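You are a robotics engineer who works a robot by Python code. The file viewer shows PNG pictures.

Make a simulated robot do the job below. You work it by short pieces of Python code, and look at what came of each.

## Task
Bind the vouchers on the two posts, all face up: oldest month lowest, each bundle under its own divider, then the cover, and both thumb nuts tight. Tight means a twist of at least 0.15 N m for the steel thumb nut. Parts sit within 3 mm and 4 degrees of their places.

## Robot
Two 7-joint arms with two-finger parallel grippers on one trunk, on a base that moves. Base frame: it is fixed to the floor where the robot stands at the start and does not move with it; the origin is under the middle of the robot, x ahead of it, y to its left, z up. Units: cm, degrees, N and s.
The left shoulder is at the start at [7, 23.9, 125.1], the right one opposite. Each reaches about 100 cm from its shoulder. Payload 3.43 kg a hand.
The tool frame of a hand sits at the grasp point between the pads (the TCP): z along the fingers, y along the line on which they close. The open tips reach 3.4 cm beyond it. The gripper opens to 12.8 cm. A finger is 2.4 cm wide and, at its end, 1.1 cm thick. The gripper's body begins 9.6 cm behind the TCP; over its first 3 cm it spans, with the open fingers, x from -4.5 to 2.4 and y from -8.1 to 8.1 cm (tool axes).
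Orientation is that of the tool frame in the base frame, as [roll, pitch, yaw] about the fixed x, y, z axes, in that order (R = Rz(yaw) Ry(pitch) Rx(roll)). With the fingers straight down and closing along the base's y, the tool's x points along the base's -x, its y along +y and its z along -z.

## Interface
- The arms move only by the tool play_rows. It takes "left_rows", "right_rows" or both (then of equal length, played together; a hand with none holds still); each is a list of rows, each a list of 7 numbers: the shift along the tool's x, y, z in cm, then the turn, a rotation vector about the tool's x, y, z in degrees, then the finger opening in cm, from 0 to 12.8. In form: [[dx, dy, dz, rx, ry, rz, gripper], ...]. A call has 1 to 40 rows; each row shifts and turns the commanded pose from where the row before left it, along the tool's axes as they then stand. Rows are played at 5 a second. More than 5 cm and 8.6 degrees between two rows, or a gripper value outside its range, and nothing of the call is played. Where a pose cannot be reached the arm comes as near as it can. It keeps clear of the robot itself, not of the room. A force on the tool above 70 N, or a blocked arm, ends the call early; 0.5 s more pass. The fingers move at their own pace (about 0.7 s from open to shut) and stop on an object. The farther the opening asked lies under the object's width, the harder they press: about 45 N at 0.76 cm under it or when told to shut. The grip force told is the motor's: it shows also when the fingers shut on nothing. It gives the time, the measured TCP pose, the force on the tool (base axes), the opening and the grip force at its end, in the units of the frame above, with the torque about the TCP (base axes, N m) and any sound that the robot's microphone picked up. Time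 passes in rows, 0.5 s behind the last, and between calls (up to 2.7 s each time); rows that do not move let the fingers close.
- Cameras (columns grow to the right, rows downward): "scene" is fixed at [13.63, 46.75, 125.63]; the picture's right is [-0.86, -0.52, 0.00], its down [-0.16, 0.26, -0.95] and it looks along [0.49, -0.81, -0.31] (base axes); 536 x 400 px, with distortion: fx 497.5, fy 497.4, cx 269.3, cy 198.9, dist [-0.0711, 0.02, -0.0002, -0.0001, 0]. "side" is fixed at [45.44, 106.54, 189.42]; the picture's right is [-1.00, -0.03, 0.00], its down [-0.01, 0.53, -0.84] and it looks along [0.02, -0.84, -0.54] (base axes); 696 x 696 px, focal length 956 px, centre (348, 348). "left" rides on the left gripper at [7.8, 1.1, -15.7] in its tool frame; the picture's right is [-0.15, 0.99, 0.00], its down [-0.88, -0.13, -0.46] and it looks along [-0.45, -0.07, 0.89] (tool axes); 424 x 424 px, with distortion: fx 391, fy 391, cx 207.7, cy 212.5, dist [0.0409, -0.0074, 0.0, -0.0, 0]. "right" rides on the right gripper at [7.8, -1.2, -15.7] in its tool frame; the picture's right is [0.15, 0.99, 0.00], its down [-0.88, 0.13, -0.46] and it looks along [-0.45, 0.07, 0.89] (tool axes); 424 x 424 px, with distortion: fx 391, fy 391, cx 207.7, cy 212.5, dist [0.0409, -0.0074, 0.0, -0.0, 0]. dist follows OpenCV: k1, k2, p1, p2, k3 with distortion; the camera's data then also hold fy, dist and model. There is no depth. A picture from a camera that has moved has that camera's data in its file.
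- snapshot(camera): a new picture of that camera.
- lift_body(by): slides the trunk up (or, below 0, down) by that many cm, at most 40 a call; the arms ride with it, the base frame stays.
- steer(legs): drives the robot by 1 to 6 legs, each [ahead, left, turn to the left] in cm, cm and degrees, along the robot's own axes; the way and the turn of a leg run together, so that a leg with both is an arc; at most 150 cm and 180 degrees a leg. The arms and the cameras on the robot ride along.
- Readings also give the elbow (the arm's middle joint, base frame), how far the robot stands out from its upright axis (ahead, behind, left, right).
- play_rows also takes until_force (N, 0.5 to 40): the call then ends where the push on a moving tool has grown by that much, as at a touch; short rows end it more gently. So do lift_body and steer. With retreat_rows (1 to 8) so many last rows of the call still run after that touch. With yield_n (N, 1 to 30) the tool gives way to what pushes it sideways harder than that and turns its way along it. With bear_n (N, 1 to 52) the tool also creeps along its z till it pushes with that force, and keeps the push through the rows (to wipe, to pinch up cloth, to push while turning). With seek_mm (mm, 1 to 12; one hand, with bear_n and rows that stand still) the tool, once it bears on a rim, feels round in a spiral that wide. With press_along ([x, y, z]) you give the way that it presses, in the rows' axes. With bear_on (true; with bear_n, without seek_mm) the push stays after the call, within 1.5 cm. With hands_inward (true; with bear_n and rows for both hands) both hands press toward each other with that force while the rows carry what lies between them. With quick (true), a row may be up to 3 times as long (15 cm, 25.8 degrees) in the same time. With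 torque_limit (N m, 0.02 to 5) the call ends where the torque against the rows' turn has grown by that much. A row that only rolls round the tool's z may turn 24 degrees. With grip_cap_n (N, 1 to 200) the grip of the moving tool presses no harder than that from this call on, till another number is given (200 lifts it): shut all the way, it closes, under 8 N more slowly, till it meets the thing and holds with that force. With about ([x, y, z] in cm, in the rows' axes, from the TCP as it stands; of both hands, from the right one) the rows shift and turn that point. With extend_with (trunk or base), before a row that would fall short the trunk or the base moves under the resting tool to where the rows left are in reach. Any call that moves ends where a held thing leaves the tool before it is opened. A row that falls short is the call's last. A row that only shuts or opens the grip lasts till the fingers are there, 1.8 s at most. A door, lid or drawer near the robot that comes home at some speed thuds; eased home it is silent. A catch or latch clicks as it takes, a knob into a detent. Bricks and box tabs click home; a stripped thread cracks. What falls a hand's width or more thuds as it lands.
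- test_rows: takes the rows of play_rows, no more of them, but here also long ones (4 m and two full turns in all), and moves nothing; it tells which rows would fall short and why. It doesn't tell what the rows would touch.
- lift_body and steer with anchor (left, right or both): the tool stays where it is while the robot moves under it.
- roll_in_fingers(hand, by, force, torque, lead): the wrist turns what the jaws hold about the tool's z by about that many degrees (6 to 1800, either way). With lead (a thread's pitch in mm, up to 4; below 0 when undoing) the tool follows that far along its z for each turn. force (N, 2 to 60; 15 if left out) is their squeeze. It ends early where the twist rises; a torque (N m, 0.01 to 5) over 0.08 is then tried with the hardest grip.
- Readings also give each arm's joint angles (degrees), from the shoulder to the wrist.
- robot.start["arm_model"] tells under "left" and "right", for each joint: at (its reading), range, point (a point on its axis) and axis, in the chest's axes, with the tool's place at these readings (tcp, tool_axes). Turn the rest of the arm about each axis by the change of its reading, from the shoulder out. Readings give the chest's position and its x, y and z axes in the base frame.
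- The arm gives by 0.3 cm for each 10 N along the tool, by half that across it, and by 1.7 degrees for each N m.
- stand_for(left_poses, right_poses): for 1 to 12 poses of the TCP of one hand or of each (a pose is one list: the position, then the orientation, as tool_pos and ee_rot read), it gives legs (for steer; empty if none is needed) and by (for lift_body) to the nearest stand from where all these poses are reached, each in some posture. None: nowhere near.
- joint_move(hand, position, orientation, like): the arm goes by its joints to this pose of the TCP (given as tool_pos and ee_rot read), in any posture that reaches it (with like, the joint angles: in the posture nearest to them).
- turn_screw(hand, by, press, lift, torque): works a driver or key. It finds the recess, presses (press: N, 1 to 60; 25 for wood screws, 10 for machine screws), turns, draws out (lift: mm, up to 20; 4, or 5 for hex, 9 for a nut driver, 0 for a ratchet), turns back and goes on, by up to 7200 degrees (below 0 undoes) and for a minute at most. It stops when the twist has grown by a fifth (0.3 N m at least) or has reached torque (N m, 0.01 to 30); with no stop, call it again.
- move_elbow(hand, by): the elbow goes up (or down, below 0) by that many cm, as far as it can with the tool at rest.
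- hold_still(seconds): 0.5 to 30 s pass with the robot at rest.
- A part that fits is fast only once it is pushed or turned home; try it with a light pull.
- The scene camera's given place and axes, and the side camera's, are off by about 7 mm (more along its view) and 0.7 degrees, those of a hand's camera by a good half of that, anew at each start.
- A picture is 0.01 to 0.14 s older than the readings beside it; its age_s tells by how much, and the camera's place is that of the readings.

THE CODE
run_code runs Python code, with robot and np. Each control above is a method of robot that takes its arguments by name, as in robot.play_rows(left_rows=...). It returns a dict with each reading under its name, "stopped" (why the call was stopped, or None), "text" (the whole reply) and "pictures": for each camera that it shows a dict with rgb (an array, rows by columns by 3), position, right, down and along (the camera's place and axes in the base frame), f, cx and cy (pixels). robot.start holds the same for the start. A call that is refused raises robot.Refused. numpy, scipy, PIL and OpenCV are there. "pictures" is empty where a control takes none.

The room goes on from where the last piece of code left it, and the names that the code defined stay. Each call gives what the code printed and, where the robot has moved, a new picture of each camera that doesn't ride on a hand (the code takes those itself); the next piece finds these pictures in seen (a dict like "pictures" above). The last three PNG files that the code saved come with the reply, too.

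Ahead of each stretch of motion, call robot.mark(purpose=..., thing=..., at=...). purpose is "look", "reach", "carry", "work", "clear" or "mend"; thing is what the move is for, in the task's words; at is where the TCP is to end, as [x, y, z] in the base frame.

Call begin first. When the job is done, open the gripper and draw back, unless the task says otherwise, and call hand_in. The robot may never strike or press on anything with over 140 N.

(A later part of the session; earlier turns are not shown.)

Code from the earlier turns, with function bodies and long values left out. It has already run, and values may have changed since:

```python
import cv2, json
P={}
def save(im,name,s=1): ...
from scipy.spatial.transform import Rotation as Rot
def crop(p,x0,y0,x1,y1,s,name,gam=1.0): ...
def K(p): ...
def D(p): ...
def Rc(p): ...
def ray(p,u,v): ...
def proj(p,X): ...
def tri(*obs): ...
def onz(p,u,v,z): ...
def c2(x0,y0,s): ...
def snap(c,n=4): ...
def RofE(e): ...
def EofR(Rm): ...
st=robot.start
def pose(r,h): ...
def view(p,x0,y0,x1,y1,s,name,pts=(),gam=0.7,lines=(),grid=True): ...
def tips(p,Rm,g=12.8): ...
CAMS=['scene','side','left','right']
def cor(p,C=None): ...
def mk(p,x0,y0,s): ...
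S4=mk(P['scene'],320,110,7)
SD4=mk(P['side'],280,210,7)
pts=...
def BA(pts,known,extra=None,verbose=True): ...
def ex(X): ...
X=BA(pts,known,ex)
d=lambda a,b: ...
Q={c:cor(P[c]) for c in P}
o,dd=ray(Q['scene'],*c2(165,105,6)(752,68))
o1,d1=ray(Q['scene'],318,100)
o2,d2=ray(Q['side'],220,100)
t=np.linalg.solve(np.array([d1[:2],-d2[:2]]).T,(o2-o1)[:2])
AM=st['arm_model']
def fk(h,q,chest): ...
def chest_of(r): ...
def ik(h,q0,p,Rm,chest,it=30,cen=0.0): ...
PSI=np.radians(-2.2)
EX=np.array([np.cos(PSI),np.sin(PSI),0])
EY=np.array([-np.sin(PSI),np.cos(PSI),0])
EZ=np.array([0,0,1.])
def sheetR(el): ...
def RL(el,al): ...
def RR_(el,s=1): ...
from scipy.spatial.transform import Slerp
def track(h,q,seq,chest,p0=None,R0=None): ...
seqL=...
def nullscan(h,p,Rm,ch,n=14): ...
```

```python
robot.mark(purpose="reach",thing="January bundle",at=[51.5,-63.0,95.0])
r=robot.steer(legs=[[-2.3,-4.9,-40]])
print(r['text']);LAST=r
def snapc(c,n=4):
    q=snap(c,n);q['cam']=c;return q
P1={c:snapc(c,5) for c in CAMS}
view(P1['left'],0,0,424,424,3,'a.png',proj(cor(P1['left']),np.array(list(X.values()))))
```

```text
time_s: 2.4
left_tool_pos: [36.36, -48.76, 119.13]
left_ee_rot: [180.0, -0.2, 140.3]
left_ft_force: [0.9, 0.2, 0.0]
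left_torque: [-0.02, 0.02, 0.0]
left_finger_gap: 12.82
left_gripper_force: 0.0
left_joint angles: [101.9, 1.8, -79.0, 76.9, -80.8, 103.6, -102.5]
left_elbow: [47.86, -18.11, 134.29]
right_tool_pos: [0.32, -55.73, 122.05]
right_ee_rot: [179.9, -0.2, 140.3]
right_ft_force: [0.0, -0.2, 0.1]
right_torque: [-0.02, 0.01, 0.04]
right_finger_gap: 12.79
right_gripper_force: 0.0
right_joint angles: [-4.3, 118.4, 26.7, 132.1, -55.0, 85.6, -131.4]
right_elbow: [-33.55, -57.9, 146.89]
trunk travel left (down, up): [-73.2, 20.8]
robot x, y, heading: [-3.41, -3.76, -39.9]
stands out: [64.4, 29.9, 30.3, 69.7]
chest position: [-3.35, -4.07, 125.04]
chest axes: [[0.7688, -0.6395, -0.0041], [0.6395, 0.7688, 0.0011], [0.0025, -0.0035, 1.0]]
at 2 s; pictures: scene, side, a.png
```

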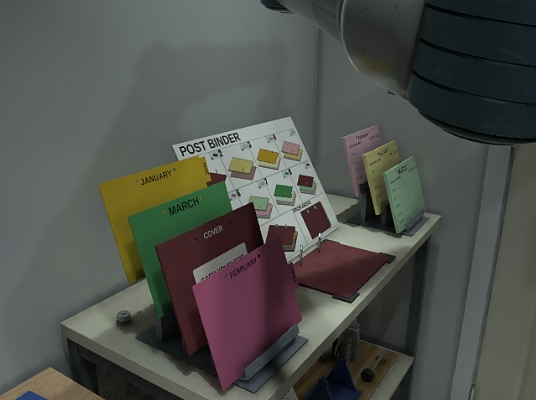

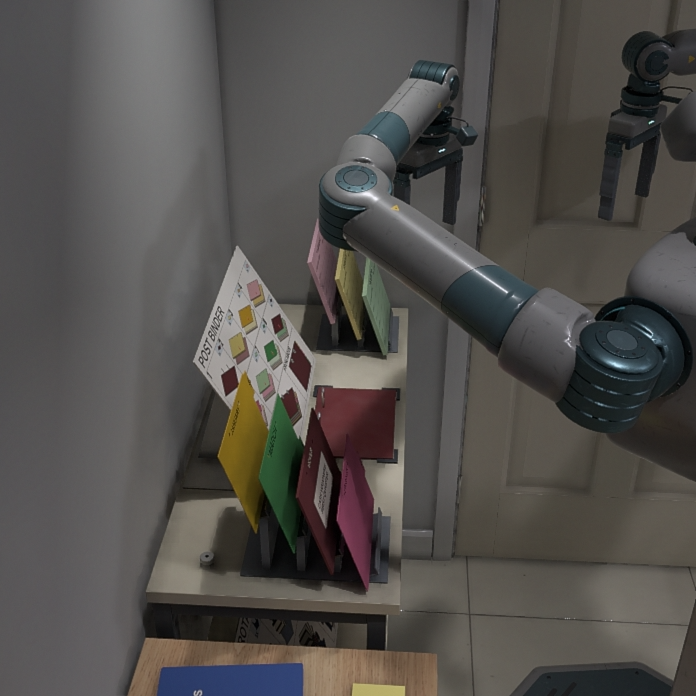

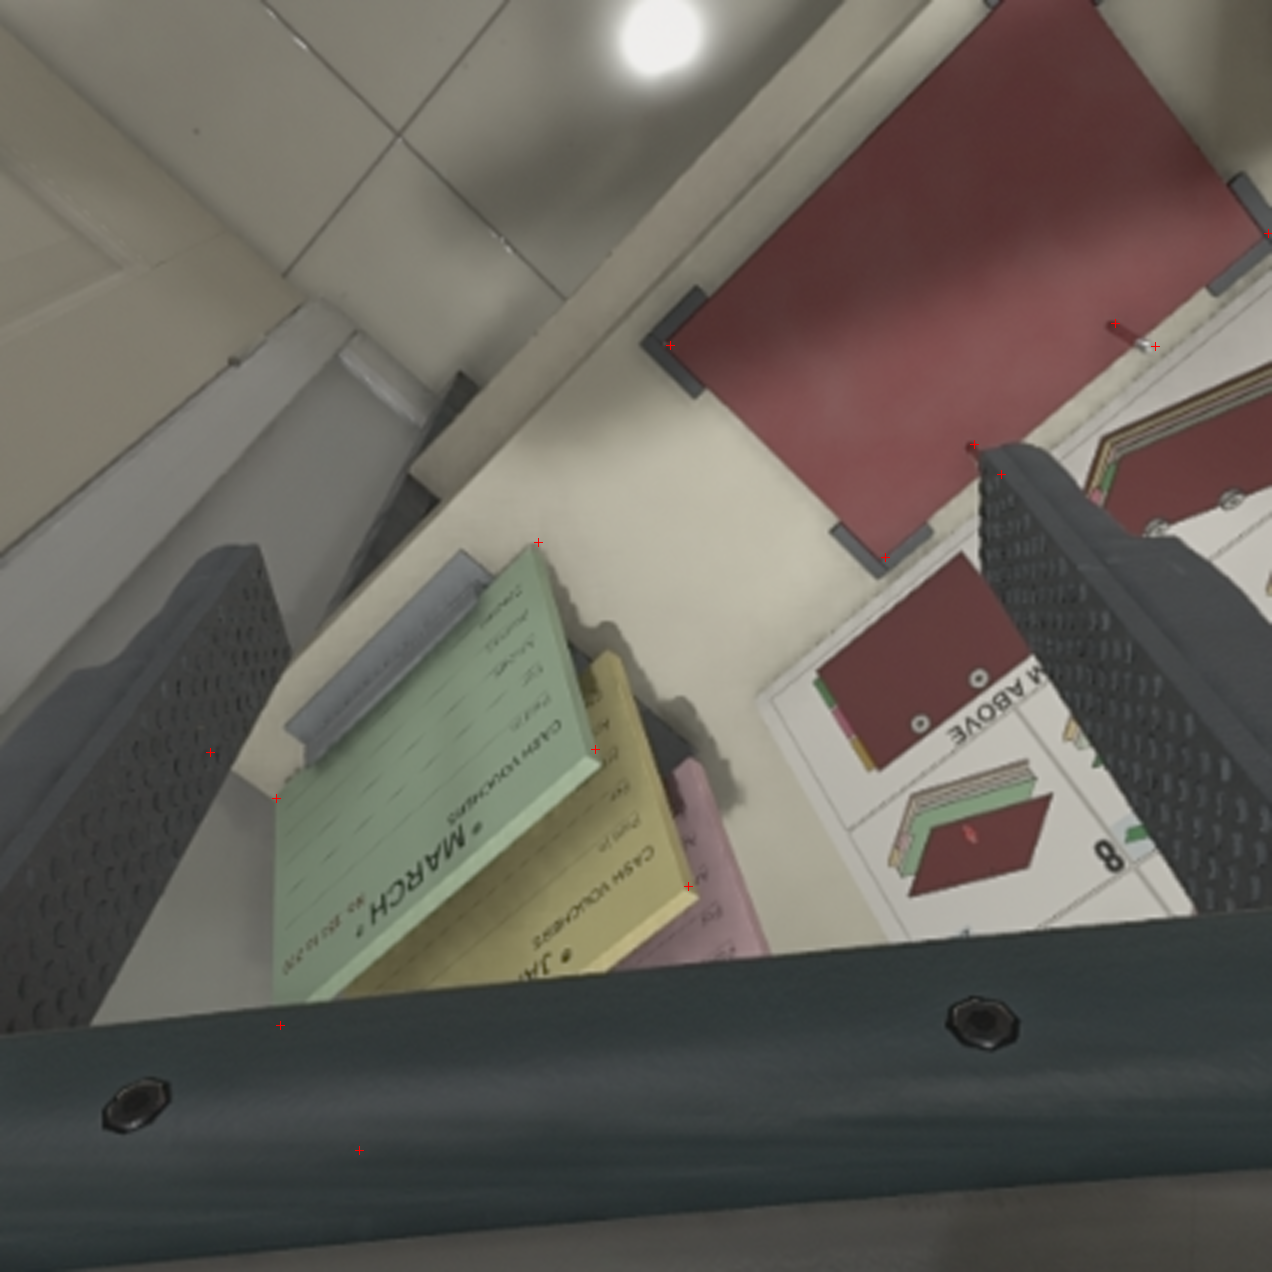

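```python
from scipy.ndimage import gaussian_filter1d
CMD={h:[*pose(LAST,h),12.8] for h in['left','right']}
def dense(start,wps,blend=2.0):
    # wps: (p,R,g); returns dense path by a metric in which 1 unit = 1 cm or 1.75 deg
    ps=[];qs=[];gs=[];p0,R0,g0=start
    for p,Rm,g in wps:
        p=np.array(p,float);ang=np.degrees(Rot.from_matrix(R0.T@Rm).magnitude())
        Ls=max(np.linalg.norm(p-p0),ang/1.75,0.05);n=max(2,int(Ls/0.05));t=np.linspace(0,1,n,endpoint=False)
        ps.append(p0+np.outer(t,p-p0));qs.append(Slerp([0,1],Rot.from_matrix([R0,Rm]))(t).as_quat());gs.append(g0+t*(g-g0));p0,R0,g0=p,Rm,g
    ps=np.vstack(ps+[p0]);qs=np.vstack(qs+[Rot.from_matrix(R0).as_quat()]);gs=np.r_[np.concatenate(gs),g0]
    for i in range(1,len(qs)):
        if qs[i]@qs[i-1]<0: qs[i]*=-1
    A=np.hstack([ps,qs])
    if blend>0 and len(wps)>1:
        k=len(A)-1;B=np.vstack([2*A[0]-A[k:0:-1],A,2*A[-1]-A[-2::-1]]);A=gaussian_filter1d(B,blend/0.05,axis=0,mode='nearest')[k:2*k+1]
        A[0]=np.r_[ps[0],qs[0]];A[-1]=np.r_[ps[-1],qs[-1]]
    ps=A[:,:3];rs=Rot.from_quat(A[:,3:])
    ds=np.maximum(np.maximum(np.linalg.norm(np.diff(ps,axis=0),axis=1),np.degrees((rs[:-1].inv()*rs[1:]).magnitude())/1.75),1e-6)
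    return np.r_[0,np.cumsum(ds)],ps,rs,gs
def prof(n):
    i=np.arange(n);w=np.minimum(1,np.minimum((i+.7)/3,(n-i-.5)/3.5));return np.r_[0,np.cumsum(w)]/w.sum()
def nrows(Ls,v):
    n=2
    while np.diff(prof(n)).max()*Ls>v:n+=1
    return n
def plan(left=None,right=None,v=4.2,blend=2.0,n=None,span={}):
    W={h:w for h,w in(('left',left),('right',right)) if w}
    Dn={h:dense(CMD[h],w,blend[h] if isinstance(blend,dict) else blend) for h,w in W.items()}
    n=n or max(int(np.ceil(nrows(Dn[h][0][-1],v)/(np.ptp(span.get(h,(0,1)))))) for h in W)
    out={};path={}
    for h,(s,ps,rs,gs) in Dn.items():
        a,b=span.get(h,(0,1));i0=int(a*n);i1=int(np.ceil(b*n))
        u=np.r_[np.zeros(i0),prof(i1-i0),np.ones(n-i1)].clip(0,1)*s[-1]
        pp=np.array([np.interp(u,s,ps[:,k]) for k in range(3)]).T;rr=Slerp(s,rs)(u).as_matrix();gg=np.interp(u,s,gs)
        out[h+'_rows']=[[float(x) for x in np.r_[rr[i].T@(pp[i+1]-pp[i]),np.degrees(Rot.from_matrix(rr[i].T@rr[i+1]).as_rotvec()),np.clip(gg[i+1],0,12.8)].round(4)] for i in range(n)]
        path[h]=(pp,rr,gg)
    return out,path
def show(r):
    print('t',r['time_s'],'stopped:',r['stopped'],{k:v for k,v in r.items() if k not in st and k!='pictures'})
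    for h in['left','right']:
        p,Rm=pose(r,h);print(' ',h,p,'dp',p-CMD[h][0],'dr',np.degrees(Rot.from_matrix(Rm@CMD[h][1].T).as_rotvec()),'F',r[h+'_ft_force'],'T',r[h+'_torque'],'gap',r[h+'_finger_gap'],r[h+'_gripper_force'],'\n     q',r[h+'_joint angles'],'el',r[h+'_elbow'])
    print('  chest',r['chest position'],r['robot x, y, heading'])
def go(left=None,right=None,v=4.2,blend=2.0,n=None,span={},quiet=False,**kw):
    global LAST
    rows,path=plan(left,right,v,blend,n,span)
    r=robot.play_rows(**rows,**kw);LAST=r
    for h,(pp,rr,gg) in path.items(): CMD[h]=[pp[-1],rr[-1],gg[-1]]
    if not quiet or r['stopped']: show(r)
    if r['stopped']:
        print(r['text'])
        for h in path: CMD[h]=[*pose(r,h),CMD[h][2]]
    return r
def test(left=None,right=None,**k):
    rows,path=plan(left,right,**k);print(len(list(rows.values())[0]),'rows',robot.test_rows(**rows)['text']);return path
SR=sheetR(72);UP=SR[:,0];NRM=SR[:,2];RPICK=RL(72,25)
L4=mk(P1['left'],0,0,3)
for k,o in {'yel TLf':L4(681,889),'grn TLf':L4(586,753),'grn BLf':L4(531,543)}.items():
    print(k,tri(*[(cor(a[0]),a[1],a[2]) for a in pts[k]+[o]]))
def grasp_pt(TLf,th,below=3.5): return np.array(TLf)-NRM*th/2-UP*below+RPICK[:,2]*0.4
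G=grasp_pt([52.2,-63.3,98.55],0.95);print(G)
pre=G-RPICK[:,2]*7.5
test(left=[(pre-RPICK[:,2]*4+[-2,0,3],RPICK,3.5),(pre,RPICK,2.8)])
RH=RR_(0)
test(right=[([33,-45,110],RH,3.5)])
```

```text
yel TLf (array([ 52.32, -63.44,  98.49]), [0.1, 0.08, 0.07])
grn TLf (array([ 46.82, -62.97,  95.01]), [0.13, 0.07, 0.11])
grn BLf (array([ 42.21, -62.38,  81.31]), [0.09, 0.15, 0.22])
[ 51.5  -63.64  94.91]
24 rows every row is in reach
23 rows right hand would fall short: row 6, 7, 8, 9, 10, 11, 12, 13, 14, 15, 16, 17, 18, 19, 20, 21, 22 (row 6: joint 4 at its end (1 is at the shoulder); short by 1.8 cm and 7.0 degrees; another posture of the arm reaches the last pose; with extend_with the robot looks for a place from which the rows are in reach)
at 2 s; pictures: scene, side
```

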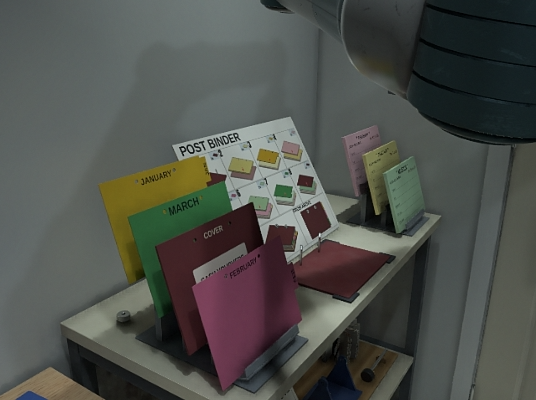

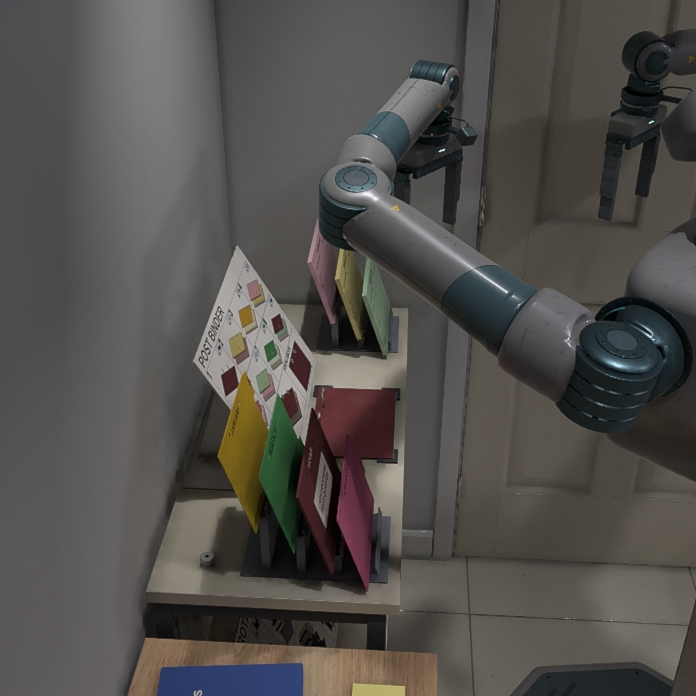

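```python
robot.mark(purpose="reach",thing="January bundle",at=G.round(1).tolist())
r=go(left=[([49.5,-52.5,107],RPICK,2.8)])
P2={c:snapc(c,5) for c in ['left','side','scene']}
view(P2['left'],0,0,424,424,3,'a.png',proj(cor(P2['left']),np.array(list(X.values()))))
```

```text
t 8.5 stopped: None {"left joints allow a turn about the tool's z of": [270.0, -190.0]}
  left [ 49.46 -52.49 107.07] dp [-0.04  0.01  0.07] dr [-0.04 -0.06  0.11] F [0.2, 0.0, 0.1] T [-0.04, -0.01, 0.04] gap 2.79 0.1 
     q [69.4, 31.5, -72.4, 98.6, -110.9, 32.2, 24.1] el [57.3, 2.46, 112.74]
  right [  0.11 -55.71 122.12] dp [-0.21  0.02  0.07] dr [ 0.01 -0.14  0.1 ] F [0.5, 0.4, -0.1] T [0.0, 0.0, 0.01] gap 12.79 0.1 
     q [-4.1, 118.2, 26.5, 132.0, -55.1, 85.8, -131.5] el [-33.82, -57.89, 146.21]
  chest [-3.42, -3.99, 125.19] [-3.41, -3.76, -39.8]
at 8 s; pictures: scene, side, a.png
```

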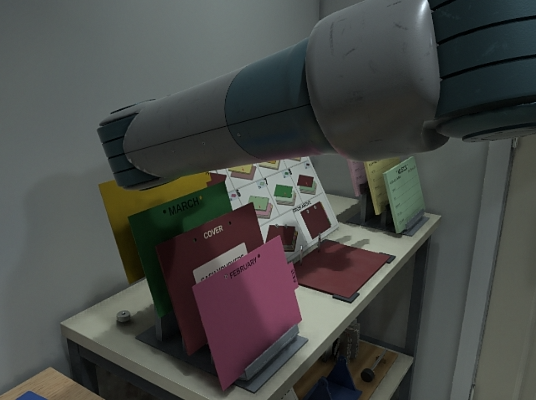

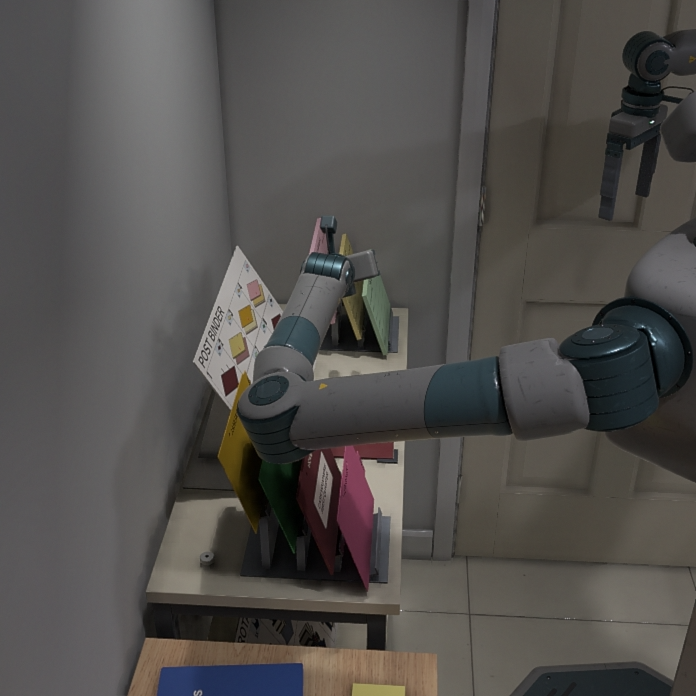

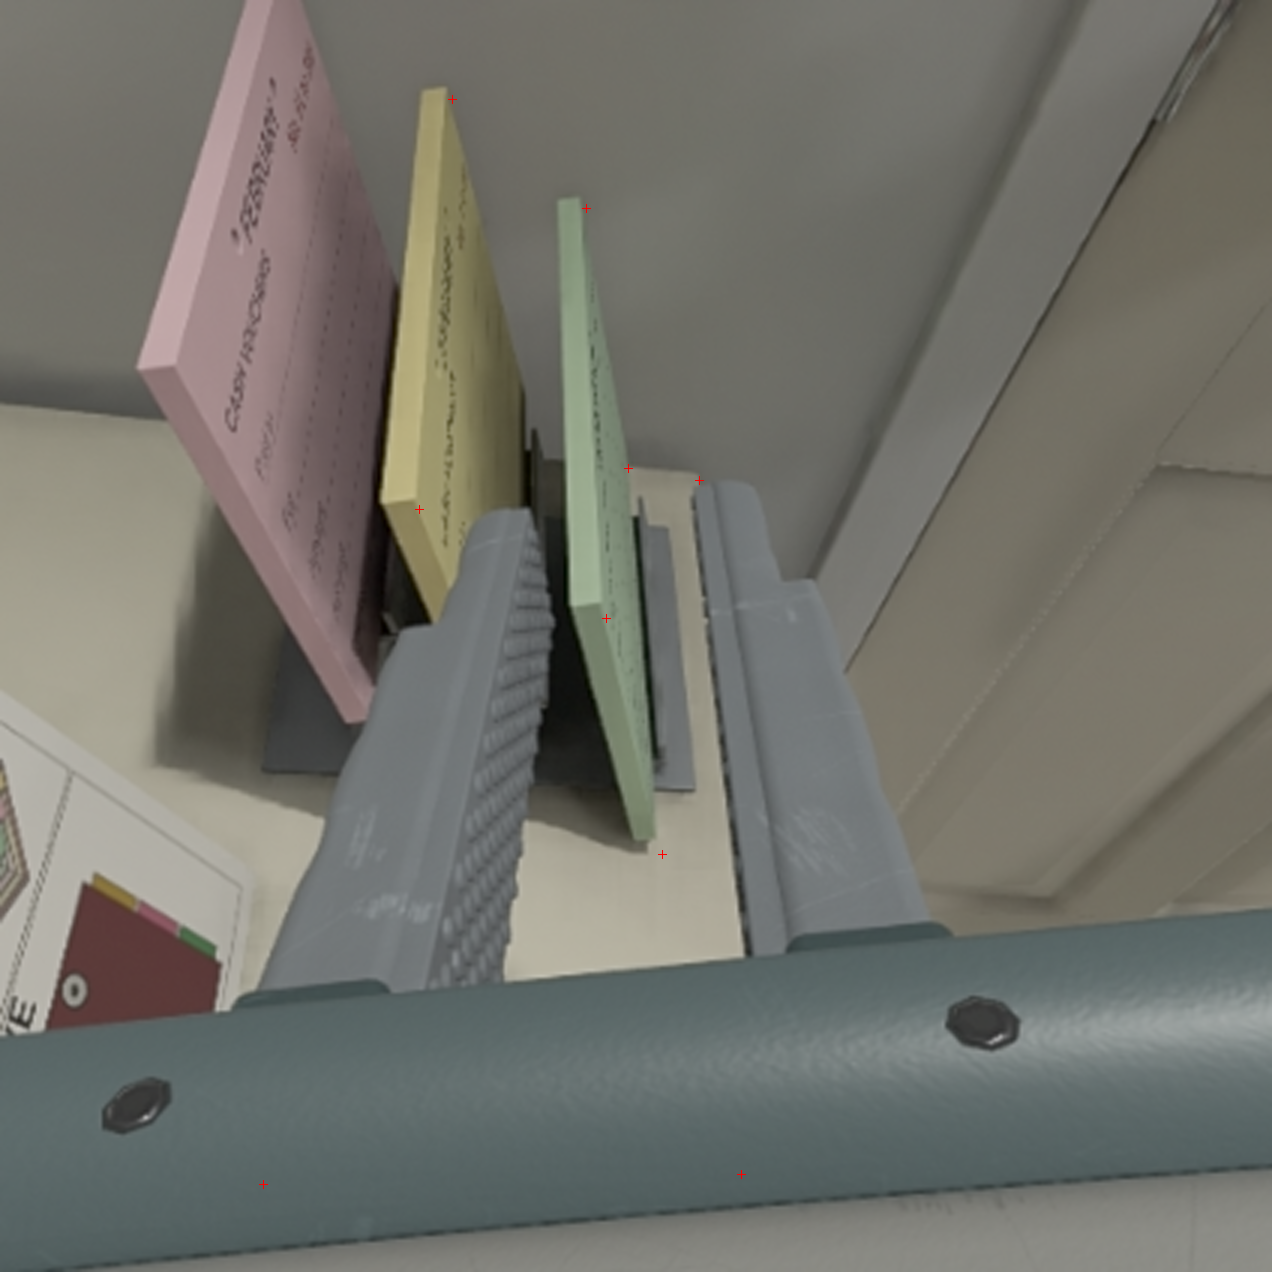

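```python
print(LAST['text'])
ch=chest_of(LAST)
def sim(h,q,seq,ch,cen=0.0,it=6,verbose=True):
    p0,R0,_,_=fk(h,q,ch);out=[]
    for name,p,Rm in seq:
        sl=Slerp([0,1],Rot.from_matrix([R0,Rm]));me=0
        for t in np.linspace(0,1,21)[1:]:
            q,e,ps=ik(h,q,p0+(np.array(p)-p0)*t,sl(t).as_matrix(),ch,it,cen);me=max(me,e);out.append(ps)
        if verbose: print(h,name,q.round(0),'err %.3f'%me,'elbow',ps[3].round(0),'wrist',ps[5].round(0))
        p0,R0=np.array(p,float),Rm
    return q
for cen in(0,0.02,0.1): sim('left',st['left_joint angles'],[('w',[49.5,-52.5,107],RPICK)],ch,cen)
d0=np.abs(P2['side']['rgb']-P1['side']['rgb']).max(2)
save(np.clip(d0[350:620,190:420]*4,0,255),'a.png',3)
```

```text
time_s: 8.5
left_tool_pos: [49.46, -52.49, 107.07]
left_ee_rot: [142.5, -59.6, -58.6]
left_ft_force: [0.2, 0.0, 0.1]
left_torque: [-0.04, -0.01, 0.04]
left_finger_gap: 2.79
left_gripper_force: 0.1
left_joint angles: [69.4, 31.5, -72.4, 98.6, -110.9, 32.2, 24.1]
left_elbow: [57.3, 2.46, 112.74]
right_tool_pos: [0.11, -55.71, 122.12]
right_ee_rot: [179.8, -0.1, 140.4]
right_ft_force: [0.5, 0.4, -0.1]
right_torque: [0.0, 0.0, 0.01]
right_finger_gap: 12.79
right_gripper_force: 0.1
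right_joint angles: [-4.1, 118.2, 26.5, 132.0, -55.1, 85.8, -131.5]
right_elbow: [-33.82, -57.89, 146.21]
left joints allow a turn about the tool's z of: [270.0, -190.0]
trunk travel left (down, up): [-73.2, 20.8]
robot x, y, heading: [-3.41, -3.76, -39.8]
stands out: [75.9, 29.9, 51.5, 69.8]
chest position: [-3.42, -3.99, 125.19]
chest axes: [[0.7691, -0.6391, -0.0033], [0.6391, 0.7691, 0.0009], [0.0019, -0.0028, 1.0]]
left w [  67.   30.  -70.   97. -110.   34.   21.] err 0.000 elbow [ 57.   2. 111.] wrist [ 53. -31. 116.]
left w [  71.   31.  -74.   97. -109.   31.   24.] err 0.000 elbow [ 58.   2. 113.] wrist [ 53. -31. 116.]
left w [  79.   32.  -87.   97. -109.   22.   30.] err 0.000 elbow [ 59.   2. 118.] wrist [ 53. -31. 116.]
at 8 s; pictures: a.png
```

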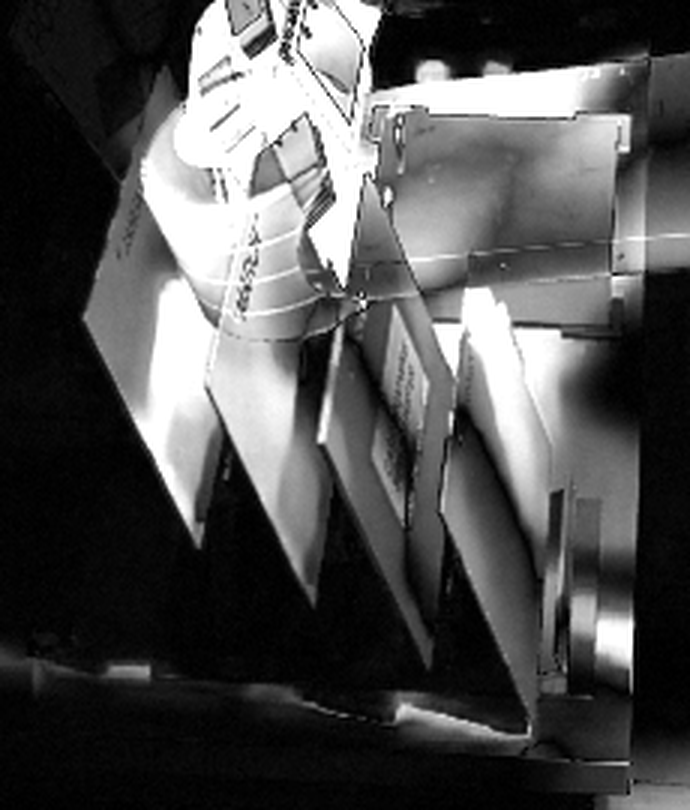

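```python
def raise_el(h,q,ch,by):
    p,Rm,ps,ax=fk(h,q,ch);z0=ps[3][2];q=np.array(q,float)
    for i in range(300):
        pp,RR,ps,ax=fk(h,q,ch)
        if abs(ps[3][2]-z0)>=abs(by):break
        J=np.vstack([np.cross(ax,pp-ps).T/30,ax.T]);nv=np.linalg.svd(J)[2][-1]
        s=np.sign((fk(h,q+nv,ch)[2][3][2]-ps[3][2])*by);q=ik(h,q+s*nv*2,p,Rm,ch,5)[0]
    return q
HP=[51,-35,110];OB=([51,-35,97],RL(90,50))
seqL=[('yel',G,RPICK),('lift',G+[1,2,12],RPICK),('hand',HP,RL(0,25)),('obs',*OB),('over',[56,5,113],RPICK),('janpre',[66,9,105],RPICK),('jan',[65.5,2.5,102],RPICK),('lift',[66,2.5,113],RPICK),('hand',HP,RL(0,25)),('obs',*OB),('pink',[57,-63,99],RPICK),('lift',[59,-63,110],RPICK),('hand',HP,RL(0,25)),('obs',*OB),('over',[45,5,106],RPICK),('feb',[49,3,91],RPICK),('lift',[46,3,106],RPICK),('hand',HP,RL(0,25)),('obs',*OB),('grn',[46,-63,91],RPICK)]
for tz,by in[(0,12),(10,0),(10,8)]:
    ch2=(ch[0]+[0,0,tz],ch[1]);print('---',tz,by)
    q=raise_el('left',LAST['left_joint angles'],ch2,by);print(q)
    sim('left',q,seqL,ch2,0.015)
```

```text
--- 0 12
[  90.76   32.06 -104.12   98.6  -121.1    11.3    50.96]
left yel [  89.    8. -128.   64. -114.  -14.   57.] err 0.000 elbow [ 52. -14. 123.] wrist [ 55. -42. 104.]
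left lift [ 103.   12. -131.   75. -115.  -12.   66.] err 0.000 elbow [ 54. -11. 133.] wrist [ 56. -40. 116.]
left hand [ 107.   43. -143.  103. -120.  -48.  115.] err 0.000 elbow [ 59.  11. 132.] wrist [ 62. -14. 110.]
left obs [ 116.   30. -146.  116. -153.   13.   83.] err 0.020 elbow [ 57.   3. 139.] wrist [ 52. -20. 115.]
left over [  23.  117.  -55.  118. -164.  -49.   82.] err 1.763 elbow [ 38.  44. 141.] wrist [ 60.  26. 122.]
left janpre [  -5.  109.  -39.   94. -164.  -61.   72.] err 0.023 elbow [ 46.  40. 137.] wrist [ 70.  30. 114.]
left jan [ -25.  109.  -21.   98. -158.  -53.   68.] err 0.000 elbow [ 49.  37. 136.] wrist [ 69.  24. 111.]
left lift [ -16.  124.  -31.  100. -147.  -61.   67.] err 0.000 elbow [ 47.  33. 146.] wrist [ 70.  24. 122.]
left hand [ -66.  147.   21.  103. -107.  -61.  108.] err 0.003 elbow [ 58.   5. 137.] wrist [ 62. -14. 110.]
left obs [ -66.  147.   38.  116. -141.   15.   69.] err 0.027 elbow [ 58.   5. 138.] wrist [ 52. -20. 115.]
left pink [ -66.  147.   71.   86. -145.    2.   74.] err 1.394 elbow [ 57.   4. 139.] wrist [ 61. -29. 138.]
left lift [ -66.  147.   49.   73. -133.  -16.   83.] err 1.355 elbow [ 58.   4. 138.] wrist [ 72. -25. 129.]
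left hand [ -66.  145.   24.  103. -110.  -58.  109.] err 0.875 elbow [ 58.   7. 137.] wrist [ 62. -14. 111.]
left obs [ -66.  147.   38.  116. -141.   15.   69.] err 0.027 elbow [ 58.   5. 138.] wrist [ 52. -20. 115.]
left over [   5.  122.  -63.  134. -145.  -43.   40.] err 0.012 elbow [ 41.  40. 145.] wrist [ 49.  26. 115.]
left feb [  -9.   99.  -49.  118. -153.  -35.   41.] err 0.000 elbow [ 47.  42. 129.] wrist [ 53.  24. 100.]
left lift [  -3.  123.  -56.  134. -139.  -43.   36.] err 0.000 elbow [ 43.  37. 146.] wrist [ 50.  24. 115.]
left hand [ -66.  146.   23.  103. -109.  -59.  109.] err 0.020 elbow [ 58.   6. 137.] wrist [ 62. -14. 110.]
left obs [ -66.  147.   38.  116. -141.   15.   69.] err 0.027 elbow [ 58.   5. 138.] wrist [ 52. -20. 115.]
left grn [ -66.  147.   78.  108. -164.   24.  103.] err 1.664 elbow [ 57.   4. 140.] wrist [ 48. -28. 139.]
--- 10 0
[  69.4   31.5  -72.4   98.6 -110.9   32.2   24.1]
left yel [ 55.   7. -66.  50. -76.  26. -39.] err 0.000 elbow [ 46. -11. 112.] wrist [ 55. -42. 104.]
left lift [ 66.  17. -76.  69. -87.  24.  -9.] err 0.000 elbow [ 53.  -7. 119.] wrist [ 56. -40. 116.]
left hand [ 38.  44. -50.  95. -37.  40.   3.] err 0.000 elbow [ 52.  18. 111.] wrist [ 62. -14. 110.]
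left obs [  60.   44.  -81.  109. -125.   47.   16.] err 0.000 elbow [ 57.  13. 119.] wrist [ 52. -20. 115.]
left over [ 54. 105. -85. 115.  -8.  44. -91.] err 0.000 elbow [ 39.  47. 140.] wrist [ 60.  26. 122.]
left janpre [  52.   92.  -89.   88.   -4.   58. -100.] err 0.000 elbow [ 45.  43. 134.] wrist [ 70.  30. 114.]
left jan [ 51.  87. -88.  90.  -4.  50. -99.] err 0.000 elbow [ 48.  40. 132.] wrist [ 69.  24. 111.]
left lift [ 57.  93. -79.  97. -14.  52. -81.] err 0.000 elbow [ 45.  43. 135.] wrist [ 70.  24. 122.]
left hand [ 57.  50. -80.  95.  -1.  34. -25.] err 0.000 elbow [ 56.  18. 119.] wrist [ 62. -14. 110.]
left obs [ 108.   22. -147.  111.  -24.  -18.  -46.] err 0.354 elbow [ 56.  -4. 145.] wrist [ 49. -23. 119.]
left pink [ 70.  10. -95.  45. -23.  22. -65.] err 0.181 elbow [ 51. -12. 120.] wrist [ 61. -42. 108.]
left lift [  82.   15. -102.   54.  -23.   21.  -52.] err 0.000 elbow [ 54. -10. 129.] wrist [ 63. -42. 119.]
left hand [ 61.  51. -87.  95.   7.  34. -32.] err 0.000 elbow [ 57.  18. 121.] wrist [ 62. -14. 110.]
left obs [ 107.   23. -147.  110.  -21.  -18.  -50.] err 0.309 elbow [ 57.  -3. 145.] wrist [ 50. -23. 118.]
left over [ 130.  133. -139.  127.  -61.   60.  -52.] err 1.797 elbow [ 23.  48. 115.] wrist [ 49.  26. 115.]
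left feb [ 154.  147. -147.  106.  -78.   78.  -61.] err 0.186 elbow [ 23.  38. 103.] wrist [ 55.  26. 104.]
left lift [ 144.  140. -141.  127.  -69.   71.  -43.] err 0.166 elbow [ 23.  43. 108.] wrist [ 50.  24. 115.]
left hand [ 170.  147. -147.  116.  -81.   68.   38.] err 1.255 elbow [ 30.  32. 100.] wrist [ 58.  19. 115.]
left obs [ 170.  147. -147.  143. -143.   96.   -2.] err 1.730 elbow [ 30.  32. 100.] wrist [ 47.  14. 124.]
left grn [ 170.  147. -147.  144. -164.   76.   22.] err 2.997 elbow [ 30.  32. 100.] wrist [ 46.  14. 124.]
--- 10 8
[  83.51   33.    -93.35   98.6  -112.88   18.22   37.21]
left yel [  80.    2. -137.   50. -110.  -23.   56.] err 0.000 elbow [ 49. -17. 126.] wrist [ 55. -42. 104.]
left lift [  92.   12. -129.   69. -112.  -14.   55.] err 0.000 elbow [ 54. -12. 135.] wrist [ 56. -40. 116.]
left hand [  95.   40. -142.   95. -121.  -53.  109.] err 0.000 elbow [ 60.   8. 135.] wrist [ 62. -14. 110.]
left obs [  96.   35. -134.  109. -149.   20.   65.] err 0.000 elbow [ 60.   5. 137.] wrist [ 52. -20. 115.]
left over [  23.  107.  -63.  114. -164.  -44.   73.] err 1.838 elbow [ 42.  44. 144.] wrist [ 60.  26. 122.]
left janpre [ -31.  101.  -20.   88. -164.  -59.   65.] err 0.060 elbow [ 49.  39. 139.] wrist [ 70.  30. 114.]
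left jan [ -58.  107.    1.   90. -152.  -54.   56.] err 0.000 elbow [ 53.  34. 139.] wrist [ 69.  24. 111.]
left lift [ -32.  117.  -24.   97. -145.  -58.   58.] err 0.000 elbow [ 51.  32. 149.] wrist [ 70.  24. 122.]
left hand [ -66.  147.   18.   98. -105.  -68.  100.] err 0.468 elbow [ 58.   6. 147.] wrist [ 65. -13. 120.]
left obs [ -66.  147.   38.  113. -164.   19.   86.] err 0.709 elbow [ 58.   5. 148.] wrist [ 53. -21. 126.]
left pink [ -66.  147.   81.  100. -164.   13.   88.] err 1.921 elbow [ 57.   4. 150.] wrist [ 51. -29. 151.]
left lift [ -66.  147.   66.   80. -151.   -5.   85.] err 1.893 elbow [ 57.   4. 149.] wrist [ 65. -29. 147.]
left hand [ -66.  147.   19.   98. -105.  -68.  100.] err 1.247 elbow [ 58.   6. 147.] wrist [ 65. -13. 120.]
left obs [ -66.  147.   38.  113. -164.   19.   86.] err 0.709 elbow [ 58.   5. 148.] wrist [ 53. -21. 126.]
left over [  -0.  108.  -63.  127. -146.  -37.   32.] err 0.537 elbow [ 45.  42. 145.] wrist [ 49.  26. 115.]
left feb [  -2.   84.  -57.  106. -164.  -35.   47.] err 0.043 elbow [ 45.  42. 128.] wrist [ 53.  24. 100.]
left lift [  -0.  106.  -59.  127. -147.  -34.   36.] err 0.019 elbow [ 45.  42. 144.] wrist [ 50.  24. 115.]
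left hand [ -66.  147.   18.   98. -105.  -68.  100.] err 0.468 elbow [ 58.   6. 147.] wrist [ 65. -13. 120.]
left obs [ -66.  147.   38.  113. -164.   19.   86.] err 0.709 elbow [ 58.   5. 148.] wrist [ 53. -21. 126.]
left grn [ -66.  147.   79.  113. -164.   29.  107.] err 1.960 elbow [ 57.   4. 150.] wrist [ 45. -27. 148.]
at 8 s; pictures: none, as the robot has not moved
```

```python
from scipy.spatial import cKDTree
def quad(TL,w,h,up=UP,left=EY,step=0.7):
    a,b=np.meshgrid(np.linspace(0,w,int(w/step)+2),np.linspace(0,h,int(h/step)+2));return np.array(TL)-np.outer(a.ravel(),left)-np.outer(b.ravel(),up)
sup=X['sign TL']-np.array([59.0,-19.8,79.8]);
OBS={'jan':quad(X['jan TL'],22,14.9),'mar':quad(X['mar TL'],22,14.9),'cov':quad(X['cov TL'],21.7,15.7),'feb':quad(X['feb TL'],22,14.9),
'sign':quad(X['sign TL'],42.3,np.linalg.norm(sup),sup/np.linalg.norm(sup)),
'grn':quad([46.9,-63,95.1],21,14.8),'yel':quad([52.4,-63.4,98.6],21,14.8),'pink':quad([57.9,-63.6,102.2],21,14.8),
'wall':quad([83.3,60,160],150,85,EZ,EY,2)}
for i in range(4): OBS['rack%d'%i]=quad(np.array([45.7,-0.3,80.7])+i*np.array([5.5,-.2,3.65])+UP*9.5,13.5,10)
def handpts(p,Rm,g):
    out=[]
    for z in np.linspace(-9.6,3.4,10):
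        for x in(-1.2,1.2):
            for s in(1,-1): out.append([x,s*(g/2+(1.1 if z>-.8 else 1.9)),z])
    for z in(-9.6,-12.6,-15):
        for y in np.linspace(-8.1,8.1,9):
            out+= [[2.4,y,z],[-4.5 if abs(y)<4.1 else -2.4,y,z]]
    return p+np.array(out)@Rm.T
def clear(h,ps,p,Rm,g,skip=()):
    sp=[(ps[1]+(ps[3]-ps[1])*t,5.5) for t in np.linspace(.3,.9,7)]+[(ps[3],7.5)]+[(ps[3]+(ps[5]-ps[3])*t,5.2) for t in np.linspace(.15,1,8)]+[(p+Rm@[0,0,-18],3.8),(p+Rm@[8.3,0,-17],2.4)]
    c=np.array([a for a,b in sp]);rad=np.array([b for a,b in sp]);hp=handpts(p,Rm,g)[40:];res={}
    for k,t in TREE.items():
        if k in skip: continue
        res[k+'/arm']=(t.query(c)[0]-rad).min();res[k+'/body']=t.query(hp)[0].min()
    return res
TREE={k:cKDTree(v) for k,v in OBS.items()}
def sim(h,q,seq,ch,cen=0.015,it=6,skip=()):
    p0,R0,_,_=fk(h,q,ch)
    for name,p,Rm in seq:
        sl=Slerp([0,1],Rot.from_matrix([R0,Rm]));me=0;mc=(99,'');j6=999
        for t in np.linspace(0,1,21)[1:]:
            pt=p0+(np.array(p)-p0)*t;Rt=sl(t).as_matrix()
            q,e,ps=ik(h,q,pt,Rt,ch,it,cen);me=max(me,e);j6=min(j6,abs(q[5]))
            mc=min([mc]+[(round(v,1),k) for k,v in clear(h,ps,pt,Rt,3,skip).items()])
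        print(h,name,q.round(0),'err %.2f'%me,'j6min %d'%j6,'elbow',ps[3].round(0),'clear',float(mc[0]),mc[1])
        p0,R0=np.array(p,float),Rm
    return q
def job(al,el):
    Rp=RL(72,al);Rh=RL(el,al);HP=[47,-37,110];OB=([51,-36,98],RL(85,55))
    return [('yelpre',G-Rp[:,2]*6,Rp),('yel',G,Rp),('lift',G+[1,2,12],Rp),('hand',HP,Rh),('obs',*OB),('up',[50,-22,110],Rp),('over',[62,5,113],Rp),('jan',[65.5,2.5,103],Rp),('lift',[66,2.5,114],Rp),('hand',HP,Rh),('obs',*OB),('pink',[57,-63.8,99.5],Rp),('lift',[58,-62,110],Rp),('hand',HP,Rh),('obs',*OB),('up',[44,-22,104],Rp),('over',[47,5,103],Rp),('feb',[49,3,92],Rp),('lift',[46,3,106],Rp),('hand',HP,Rh),('obs',*OB),('grn',[46,-63,92],Rp)]
for tz,al,el in[(0,45,25),(8,40,25),(8,45,25)]:
    ch2=(ch[0]+[0,0,tz],ch[1]);print('---',tz,al,el)
    sim('left',LAST['left_joint angles'],job(al,el),ch2)
```

```text
--- 0 45 25
left yelpre [ 75.  15. -76.  64. -85.  49.  -6.] err 0.00 j6min 32 elbow [ 54. -10. 115.] clear 3.9 mar/arm
left yel [ 72.   7. -76.  52. -84.  47. -13.] err 0.00 j6min 46 elbow [ 50. -14. 113.] clear 4.8 pink/body
left lift [ 81.  12. -75.  62. -83.  53.  -3.] err 0.00 j6min 47 elbow [ 53. -12. 119.] clear 4.9 pink/body
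left hand [ 62.  43. -60.  97. -50.  56.  11.] err 0.00 j6min 53 elbow [ 58.  12. 111.] clear 4.1 mar/arm
left obs [  73.   43.  -79.  111. -106.   58.   16.] err 0.00 j6min 56 elbow [ 59.  11. 116.] clear 5.3 jan/arm
left up [ 73.  67. -68. 125. -79.  53.   8.] err 0.00 j6min 52 elbow [ 56.  28. 121.] clear 6.3 mar/body
left over [ 69.  97. -66. 105. -43.  71. -43.] err 0.00 j6min 52 elbow [ 43.  45. 127.] clear 7.7 wall/body
left jan [ 63.  90. -73.  99. -44.  62. -53.] err 0.00 j6min 62 elbow [ 47.  41. 125.] clear 4.1 wall/body
left lift [ 71.  90. -63.  98. -46.  75. -40.] err 0.00 j6min 62 elbow [ 47.  41. 126.] clear 3.6 wall/body
left hand [ 69.  45. -70.  97. -42.  51.   5.] err 0.00 j6min 51 elbow [ 59.  13. 114.] clear 4.0 jan/body
left obs [  82.   44.  -92.  111. -104.   50.   18.] err 0.00 j6min 48 elbow [ 60.  10. 121.] clear 6.6 jan/arm
left pink [ 78.   5. -76.  39. -74.  52. -24.] err 0.00 j6min 46 elbow [ 50. -16. 117.] clear 2.9 sign/body
left lift [ 86.  10. -76.  47. -73.  58. -16.] err 0.00 j6min 52 elbow [ 52. -14. 123.] clear 3.1 sign/body
left hand [ 65.  44. -64.  97. -47.  54.   8.] err 0.00 j6min 53 elbow [ 58.  12. 113.] clear 5.2 jan/arm
left obs [  77.   44.  -85.  111. -105.   55.   17.] err 0.00 j6min 53 elbow [ 59.  11. 118.] clear 5.9 jan/arm
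left up [ 72.  67. -79. 134. -95.  43.  20.] err 0.00 j6min 43 elbow [ 56.  28. 120.] clear 5.2 mar/body
left over [ 68. 109. -87. 132. -49.  46. -47.] err 0.00 j6min 39 elbow [ 36.  49. 129.] clear 6.4 cov/body
left feb [ 62.  98. -98. 124. -49.  33. -58.] err 0.00 j6min 32 elbow [ 42.  45. 126.] clear 4.2 cov/body
left lift [ 66. 109. -79. 136. -50.  46. -39.] err 0.00 j6min 33 elbow [ 36.  48. 130.] clear 4.2 cov/body
left hand [ 69.  45. -71.  97. -42.  51.   4.] err 0.00 j6min 45 elbow [ 59.  13. 115.] clear 5.2 mar/body
left obs [  83.   44.  -93.  111. -103.   49.   19.] err 0.00 j6min 48 elbow [ 60.  10. 121.] clear 6.7 jan/arm
left grn [ 72.   9. -85.  63. -88.  39.  -1.] err 0.00 j6min 38 elbow [ 51. -13. 112.] clear 5.2 pink/body
--- 8 40 25
left yelpre [ 66.  15. -76.  62. -86.  39. -13.] err 0.00 j6min 31 elbow [ 52.  -8. 117.] clear 6.1 sign/body
left yel [ 64.   6. -74.  47. -82.  39. -24.] err 0.00 j6min 38 elbow [ 48. -14. 115.] clear 5.4 sign/body
left lift [ 73.  14. -76.  63. -85.  43.  -7.] err 0.00 j6min 38 elbow [ 53. -10. 122.] clear 5.6 pink/body
left hand [ 53.  43. -60.  97. -52.  49.   3.] err 0.00 j6min 43 elbow [ 56.  14. 115.] clear 6.3 jan/arm
left obs [  66.   42.  -82.  107. -112.   52.   14.] err 0.00 j6min 48 elbow [ 58.  11. 120.] clear 6.6 jan/arm
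left up [ 63.  69. -73. 125. -86.  38.   3.] err 0.00 j6min 38 elbow [ 55.  30. 126.] clear 5.9 mar/body
left over [ 57.  98. -71. 105. -35.  57. -60.] err 0.00 j6min 38 elbow [ 43.  45. 136.] clear 7.4 jan/body
left jan [ 52.  88. -76.  95. -34.  52. -69.] err 0.00 j6min 52 elbow [ 48.  41. 131.] clear 4.5 wall/body
left lift [ 59.  92. -68.  98. -39.  62. -55.] err 0.00 j6min 52 elbow [ 46.  42. 133.] clear 3.9 wall/body
left hand [ 62.  46. -74.  97. -41.  43.  -5.] err 0.00 j6min 42 elbow [ 57.  14. 119.] clear 3.8 jan/body
left obs [  79.   42. -100.  107. -110.   41.   20.] err 0.00 j6min 38 elbow [ 59.   9. 126.] clear 6.6 jan/arm
left pink [ 71.   4. -76.  36. -69.  44. -34.] err 0.00 j6min 35 elbow [ 49. -16. 120.] clear 2.8 sign/body
left lift [ 79.  12. -79.  51. -71.  46. -20.] err 0.00 j6min 43 elbow [ 53. -12. 125.] clear 3.0 sign/body
left hand [ 58.  45. -68.  97. -46.  45.  -2.] err 0.00 j6min 45 elbow [ 57.  14. 117.] clear 6.3 jan/arm
left obs [  73.   43.  -92.  107. -111.   46.   17.] err 0.00 j6min 43 elbow [ 59.  10. 123.] clear 6.6 jan/arm
left up [  64.   67.  -87.  131. -109.   29.   20.] err 0.00 j6min 28 elbow [ 55.  29. 125.] clear 4.9 mar/body
left over [ 62. 105. -99. 127. -39.  33. -70.] err 0.00 j6min 22 elbow [ 39.  47. 136.] clear 5.7 cov/body
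left feb [  60.   91. -110.  115.  -22.   25.  -93.] err 0.00 j6min 24 elbow [ 46.  42. 131.] clear 5.0 cov/body
left lift [ 58. 105. -90. 132. -42.  31. -61.] err 0.00 j6min 24 elbow [ 39.  47. 137.] clear 5.0 cov/body
left hand [ 63.  46. -76.  97. -39.  42.  -7.] err 0.00 j6min 31 elbow [ 58.  14. 119.] clear 5.0 mar/body
left obs [  82.   42. -104.  107. -109.   39.   21.] err 0.00 j6min 35 elbow [ 60.   9. 127.] clear 6.6 jan/arm
left grn [ 66.   8. -88.  57. -82.  28. -12.] err 0.00 j6min 26 elbow [ 49. -13. 116.] clear 6.0 pink/body
--- 8 45 25
left yelpre [ 69.  13. -77.  58. -84.  45. -14.] err 0.00 j6min 32 elbow [ 52. -10. 118.] clear 6.3 sign/body
left yel [ 67.   3. -75.  43. -82.  44. -24.] err 0.00 j6min 44 elbow [ 47. -15. 117.] clear 4.8 pink/body
left lift [ 75.  12. -77.  59. -84.  49.  -8.] err 0.00 j6min 44 elbow [ 52. -12. 123.] clear 4.9 pink/body
left hand [ 55.  42. -61.  93. -51.  55.   2.] err 0.00 j6min 49 elbow [ 56.  12. 115.] clear 6.6 jan/arm
left obs [  66.   42.  -82.  107. -112.   52.   14.] err 0.00 j6min 50 elbow [ 58.  11. 120.] clear 6.9 jan/arm
left up [ 65.  67. -72. 124. -86.  45.   4.] err 0.00 j6min 45 elbow [ 55.  28. 126.] clear 6.3 mar/body
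left over [ 60.  97. -70. 105. -42.  61. -53.] err 0.00 j6min 45 elbow [ 44.  44. 135.] clear 7.7 wall/body
left jan [ 55.  87. -75.  95. -42.  55. -62.] err 0.00 j6min 55 elbow [ 48.  40. 131.] clear 4.1 wall/body
left lift [ 62.  90. -67.  98. -45.  66. -50.] err 0.00 j6min 55 elbow [ 47.  41. 133.] clear 3.6 wall/body
left hand [ 63.  44. -73.  93. -41.  50.  -5.] err 0.00 j6min 49 elbow [ 58.  12. 119.] clear 4.0 jan/body
left obs [  77.   42.  -97.  107. -110.   43.   18.] err 0.00 j6min 41 elbow [ 59.  10. 125.] clear 7.0 jan/arm
left pink [ 73.   1. -76.  29. -70.  50. -35.] err 0.00 j6min 40 elbow [ 47. -18. 121.] clear 2.9 sign/body
left lift [ 80.   9. -78.  45. -72.  53. -21.] err 0.00 j6min 50 elbow [ 52. -14. 126.] clear 3.1 sign/body
left hand [ 59.  43. -67.  93. -46.  52.  -1.] err 0.00 j6min 52 elbow [ 57.  12. 117.] clear 6.6 jan/arm
left obs [  71.   43.  -89.  107. -111.   48.   16.] err 0.00 j6min 46 elbow [ 59.  10. 122.] clear 7.0 jan/arm
left up [  64.   66.  -84.  131. -104.   36.   18.] err 0.00 j6min 36 elbow [ 56.  27. 125.] clear 5.2 mar/body
left over [ 59. 104. -93. 128. -48.  35. -59.] err 0.00 j6min 29 elbow [ 39.  47. 137.] clear 6.4 cov/body
left feb [  54.   91. -102.  117.  -39.   25.  -75.] err 0.00 j6min 25 elbow [ 46.  42. 131.] clear 4.2 cov/body
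left lift [ 57. 104. -86. 133. -52.  35. -50.] err 0.00 j6min 25 elbow [ 39.  47. 137.] clear 4.2 cov/body
left hand [ 63.  44. -74.  93. -40.  49.  -5.] err 0.00 j6min 35 elbow [ 58.  12. 119.] clear 5.2 mar/body
left obs [  78.   42.  -98.  107. -110.   42.   19.] err 0.00 j6min 40 elbow [ 59.  10. 126.] clear 7.0 jan/arm
left grn [ 66.   6. -86.  54. -84.  35. -12.] err 0.00 j6min 33 elbow [ 48. -14. 116.] clear 5.2 pink/body
at 8 s; pictures: none, as the robot has not moved
```

```python
def tiles(items,name,half=9,s=14,gam=0.7,cols=5):
    ims=[]
    for lab,(p,u,v) in items:
        x0=int(round(u))-half;y0=int(round(v))-half
        pad=cv2.copyMakeBorder(np.asarray(p['rgb'],np.float32),40,40,40,40,cv2.BORDER_CONSTANT)
        im=view({'rgb':pad},x0+40,y0+40,x0+40+2*half+1,y0+40+2*half+1,s,None,[(u+40,v+40)],gam)
        cv2.putText(im,lab,(2,12),0,0.45,(255,255,255),1);ims.append(cv2.copyMakeBorder(im,1,1,1,1,cv2.BORDER_CONSTANT))
    while len(ims)%cols: ims.append(ims[0]*0)
    save(np.vstack([np.hstack(ims[i:i+cols]) for i in range(0,len(ims),cols)]),name)
L5=mk(P2['left'],0,0,3)
new={'yel TLf':[L4(681,889),L5(414,500)],'yel TLb':[L4(698,897),L5(381,502),SD4(385,486),S4(296,316)],'yel TRf':[L5(447,87)],
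'grn TLf':[L4(586,753),L5(599,603)],'grn TLb':[L4(602,762),L5(571,605),SD4(575,602),S4(439,441)],'grn TRf':[L5(581,197)],'grn BLf':[L4(531,543),L5(655,837)],
'pink TLf':[L5(175,367),S4(172,195)],'pink TLb':[L5(136,368),S4(150,191)],'pink BLb':[L5(347,722),S4(250,604)],
'table near right':[L5(696,473)],'rack2 a':[L5(695,791),S4(642,882),L4(463,550)],'rack2 b':[L5(264,770),S4(180,778)],'rack2 c':[L5(668,527),S4(768,757),L4(285,726)],
'base near right':[L4(668,347)],'base far right':[L4(883,560)],'post L bot':[L4(1110,324)],'post L top':[L4(1148,348)]}
for k,v in new.items(): pts.setdefault(k,[]).extend(v)
tiles([(k,o) for k,v in new.items() for o in v],'a.png',7,12,cols=8)
```

```text
at 8 s; pictures: a.png
```

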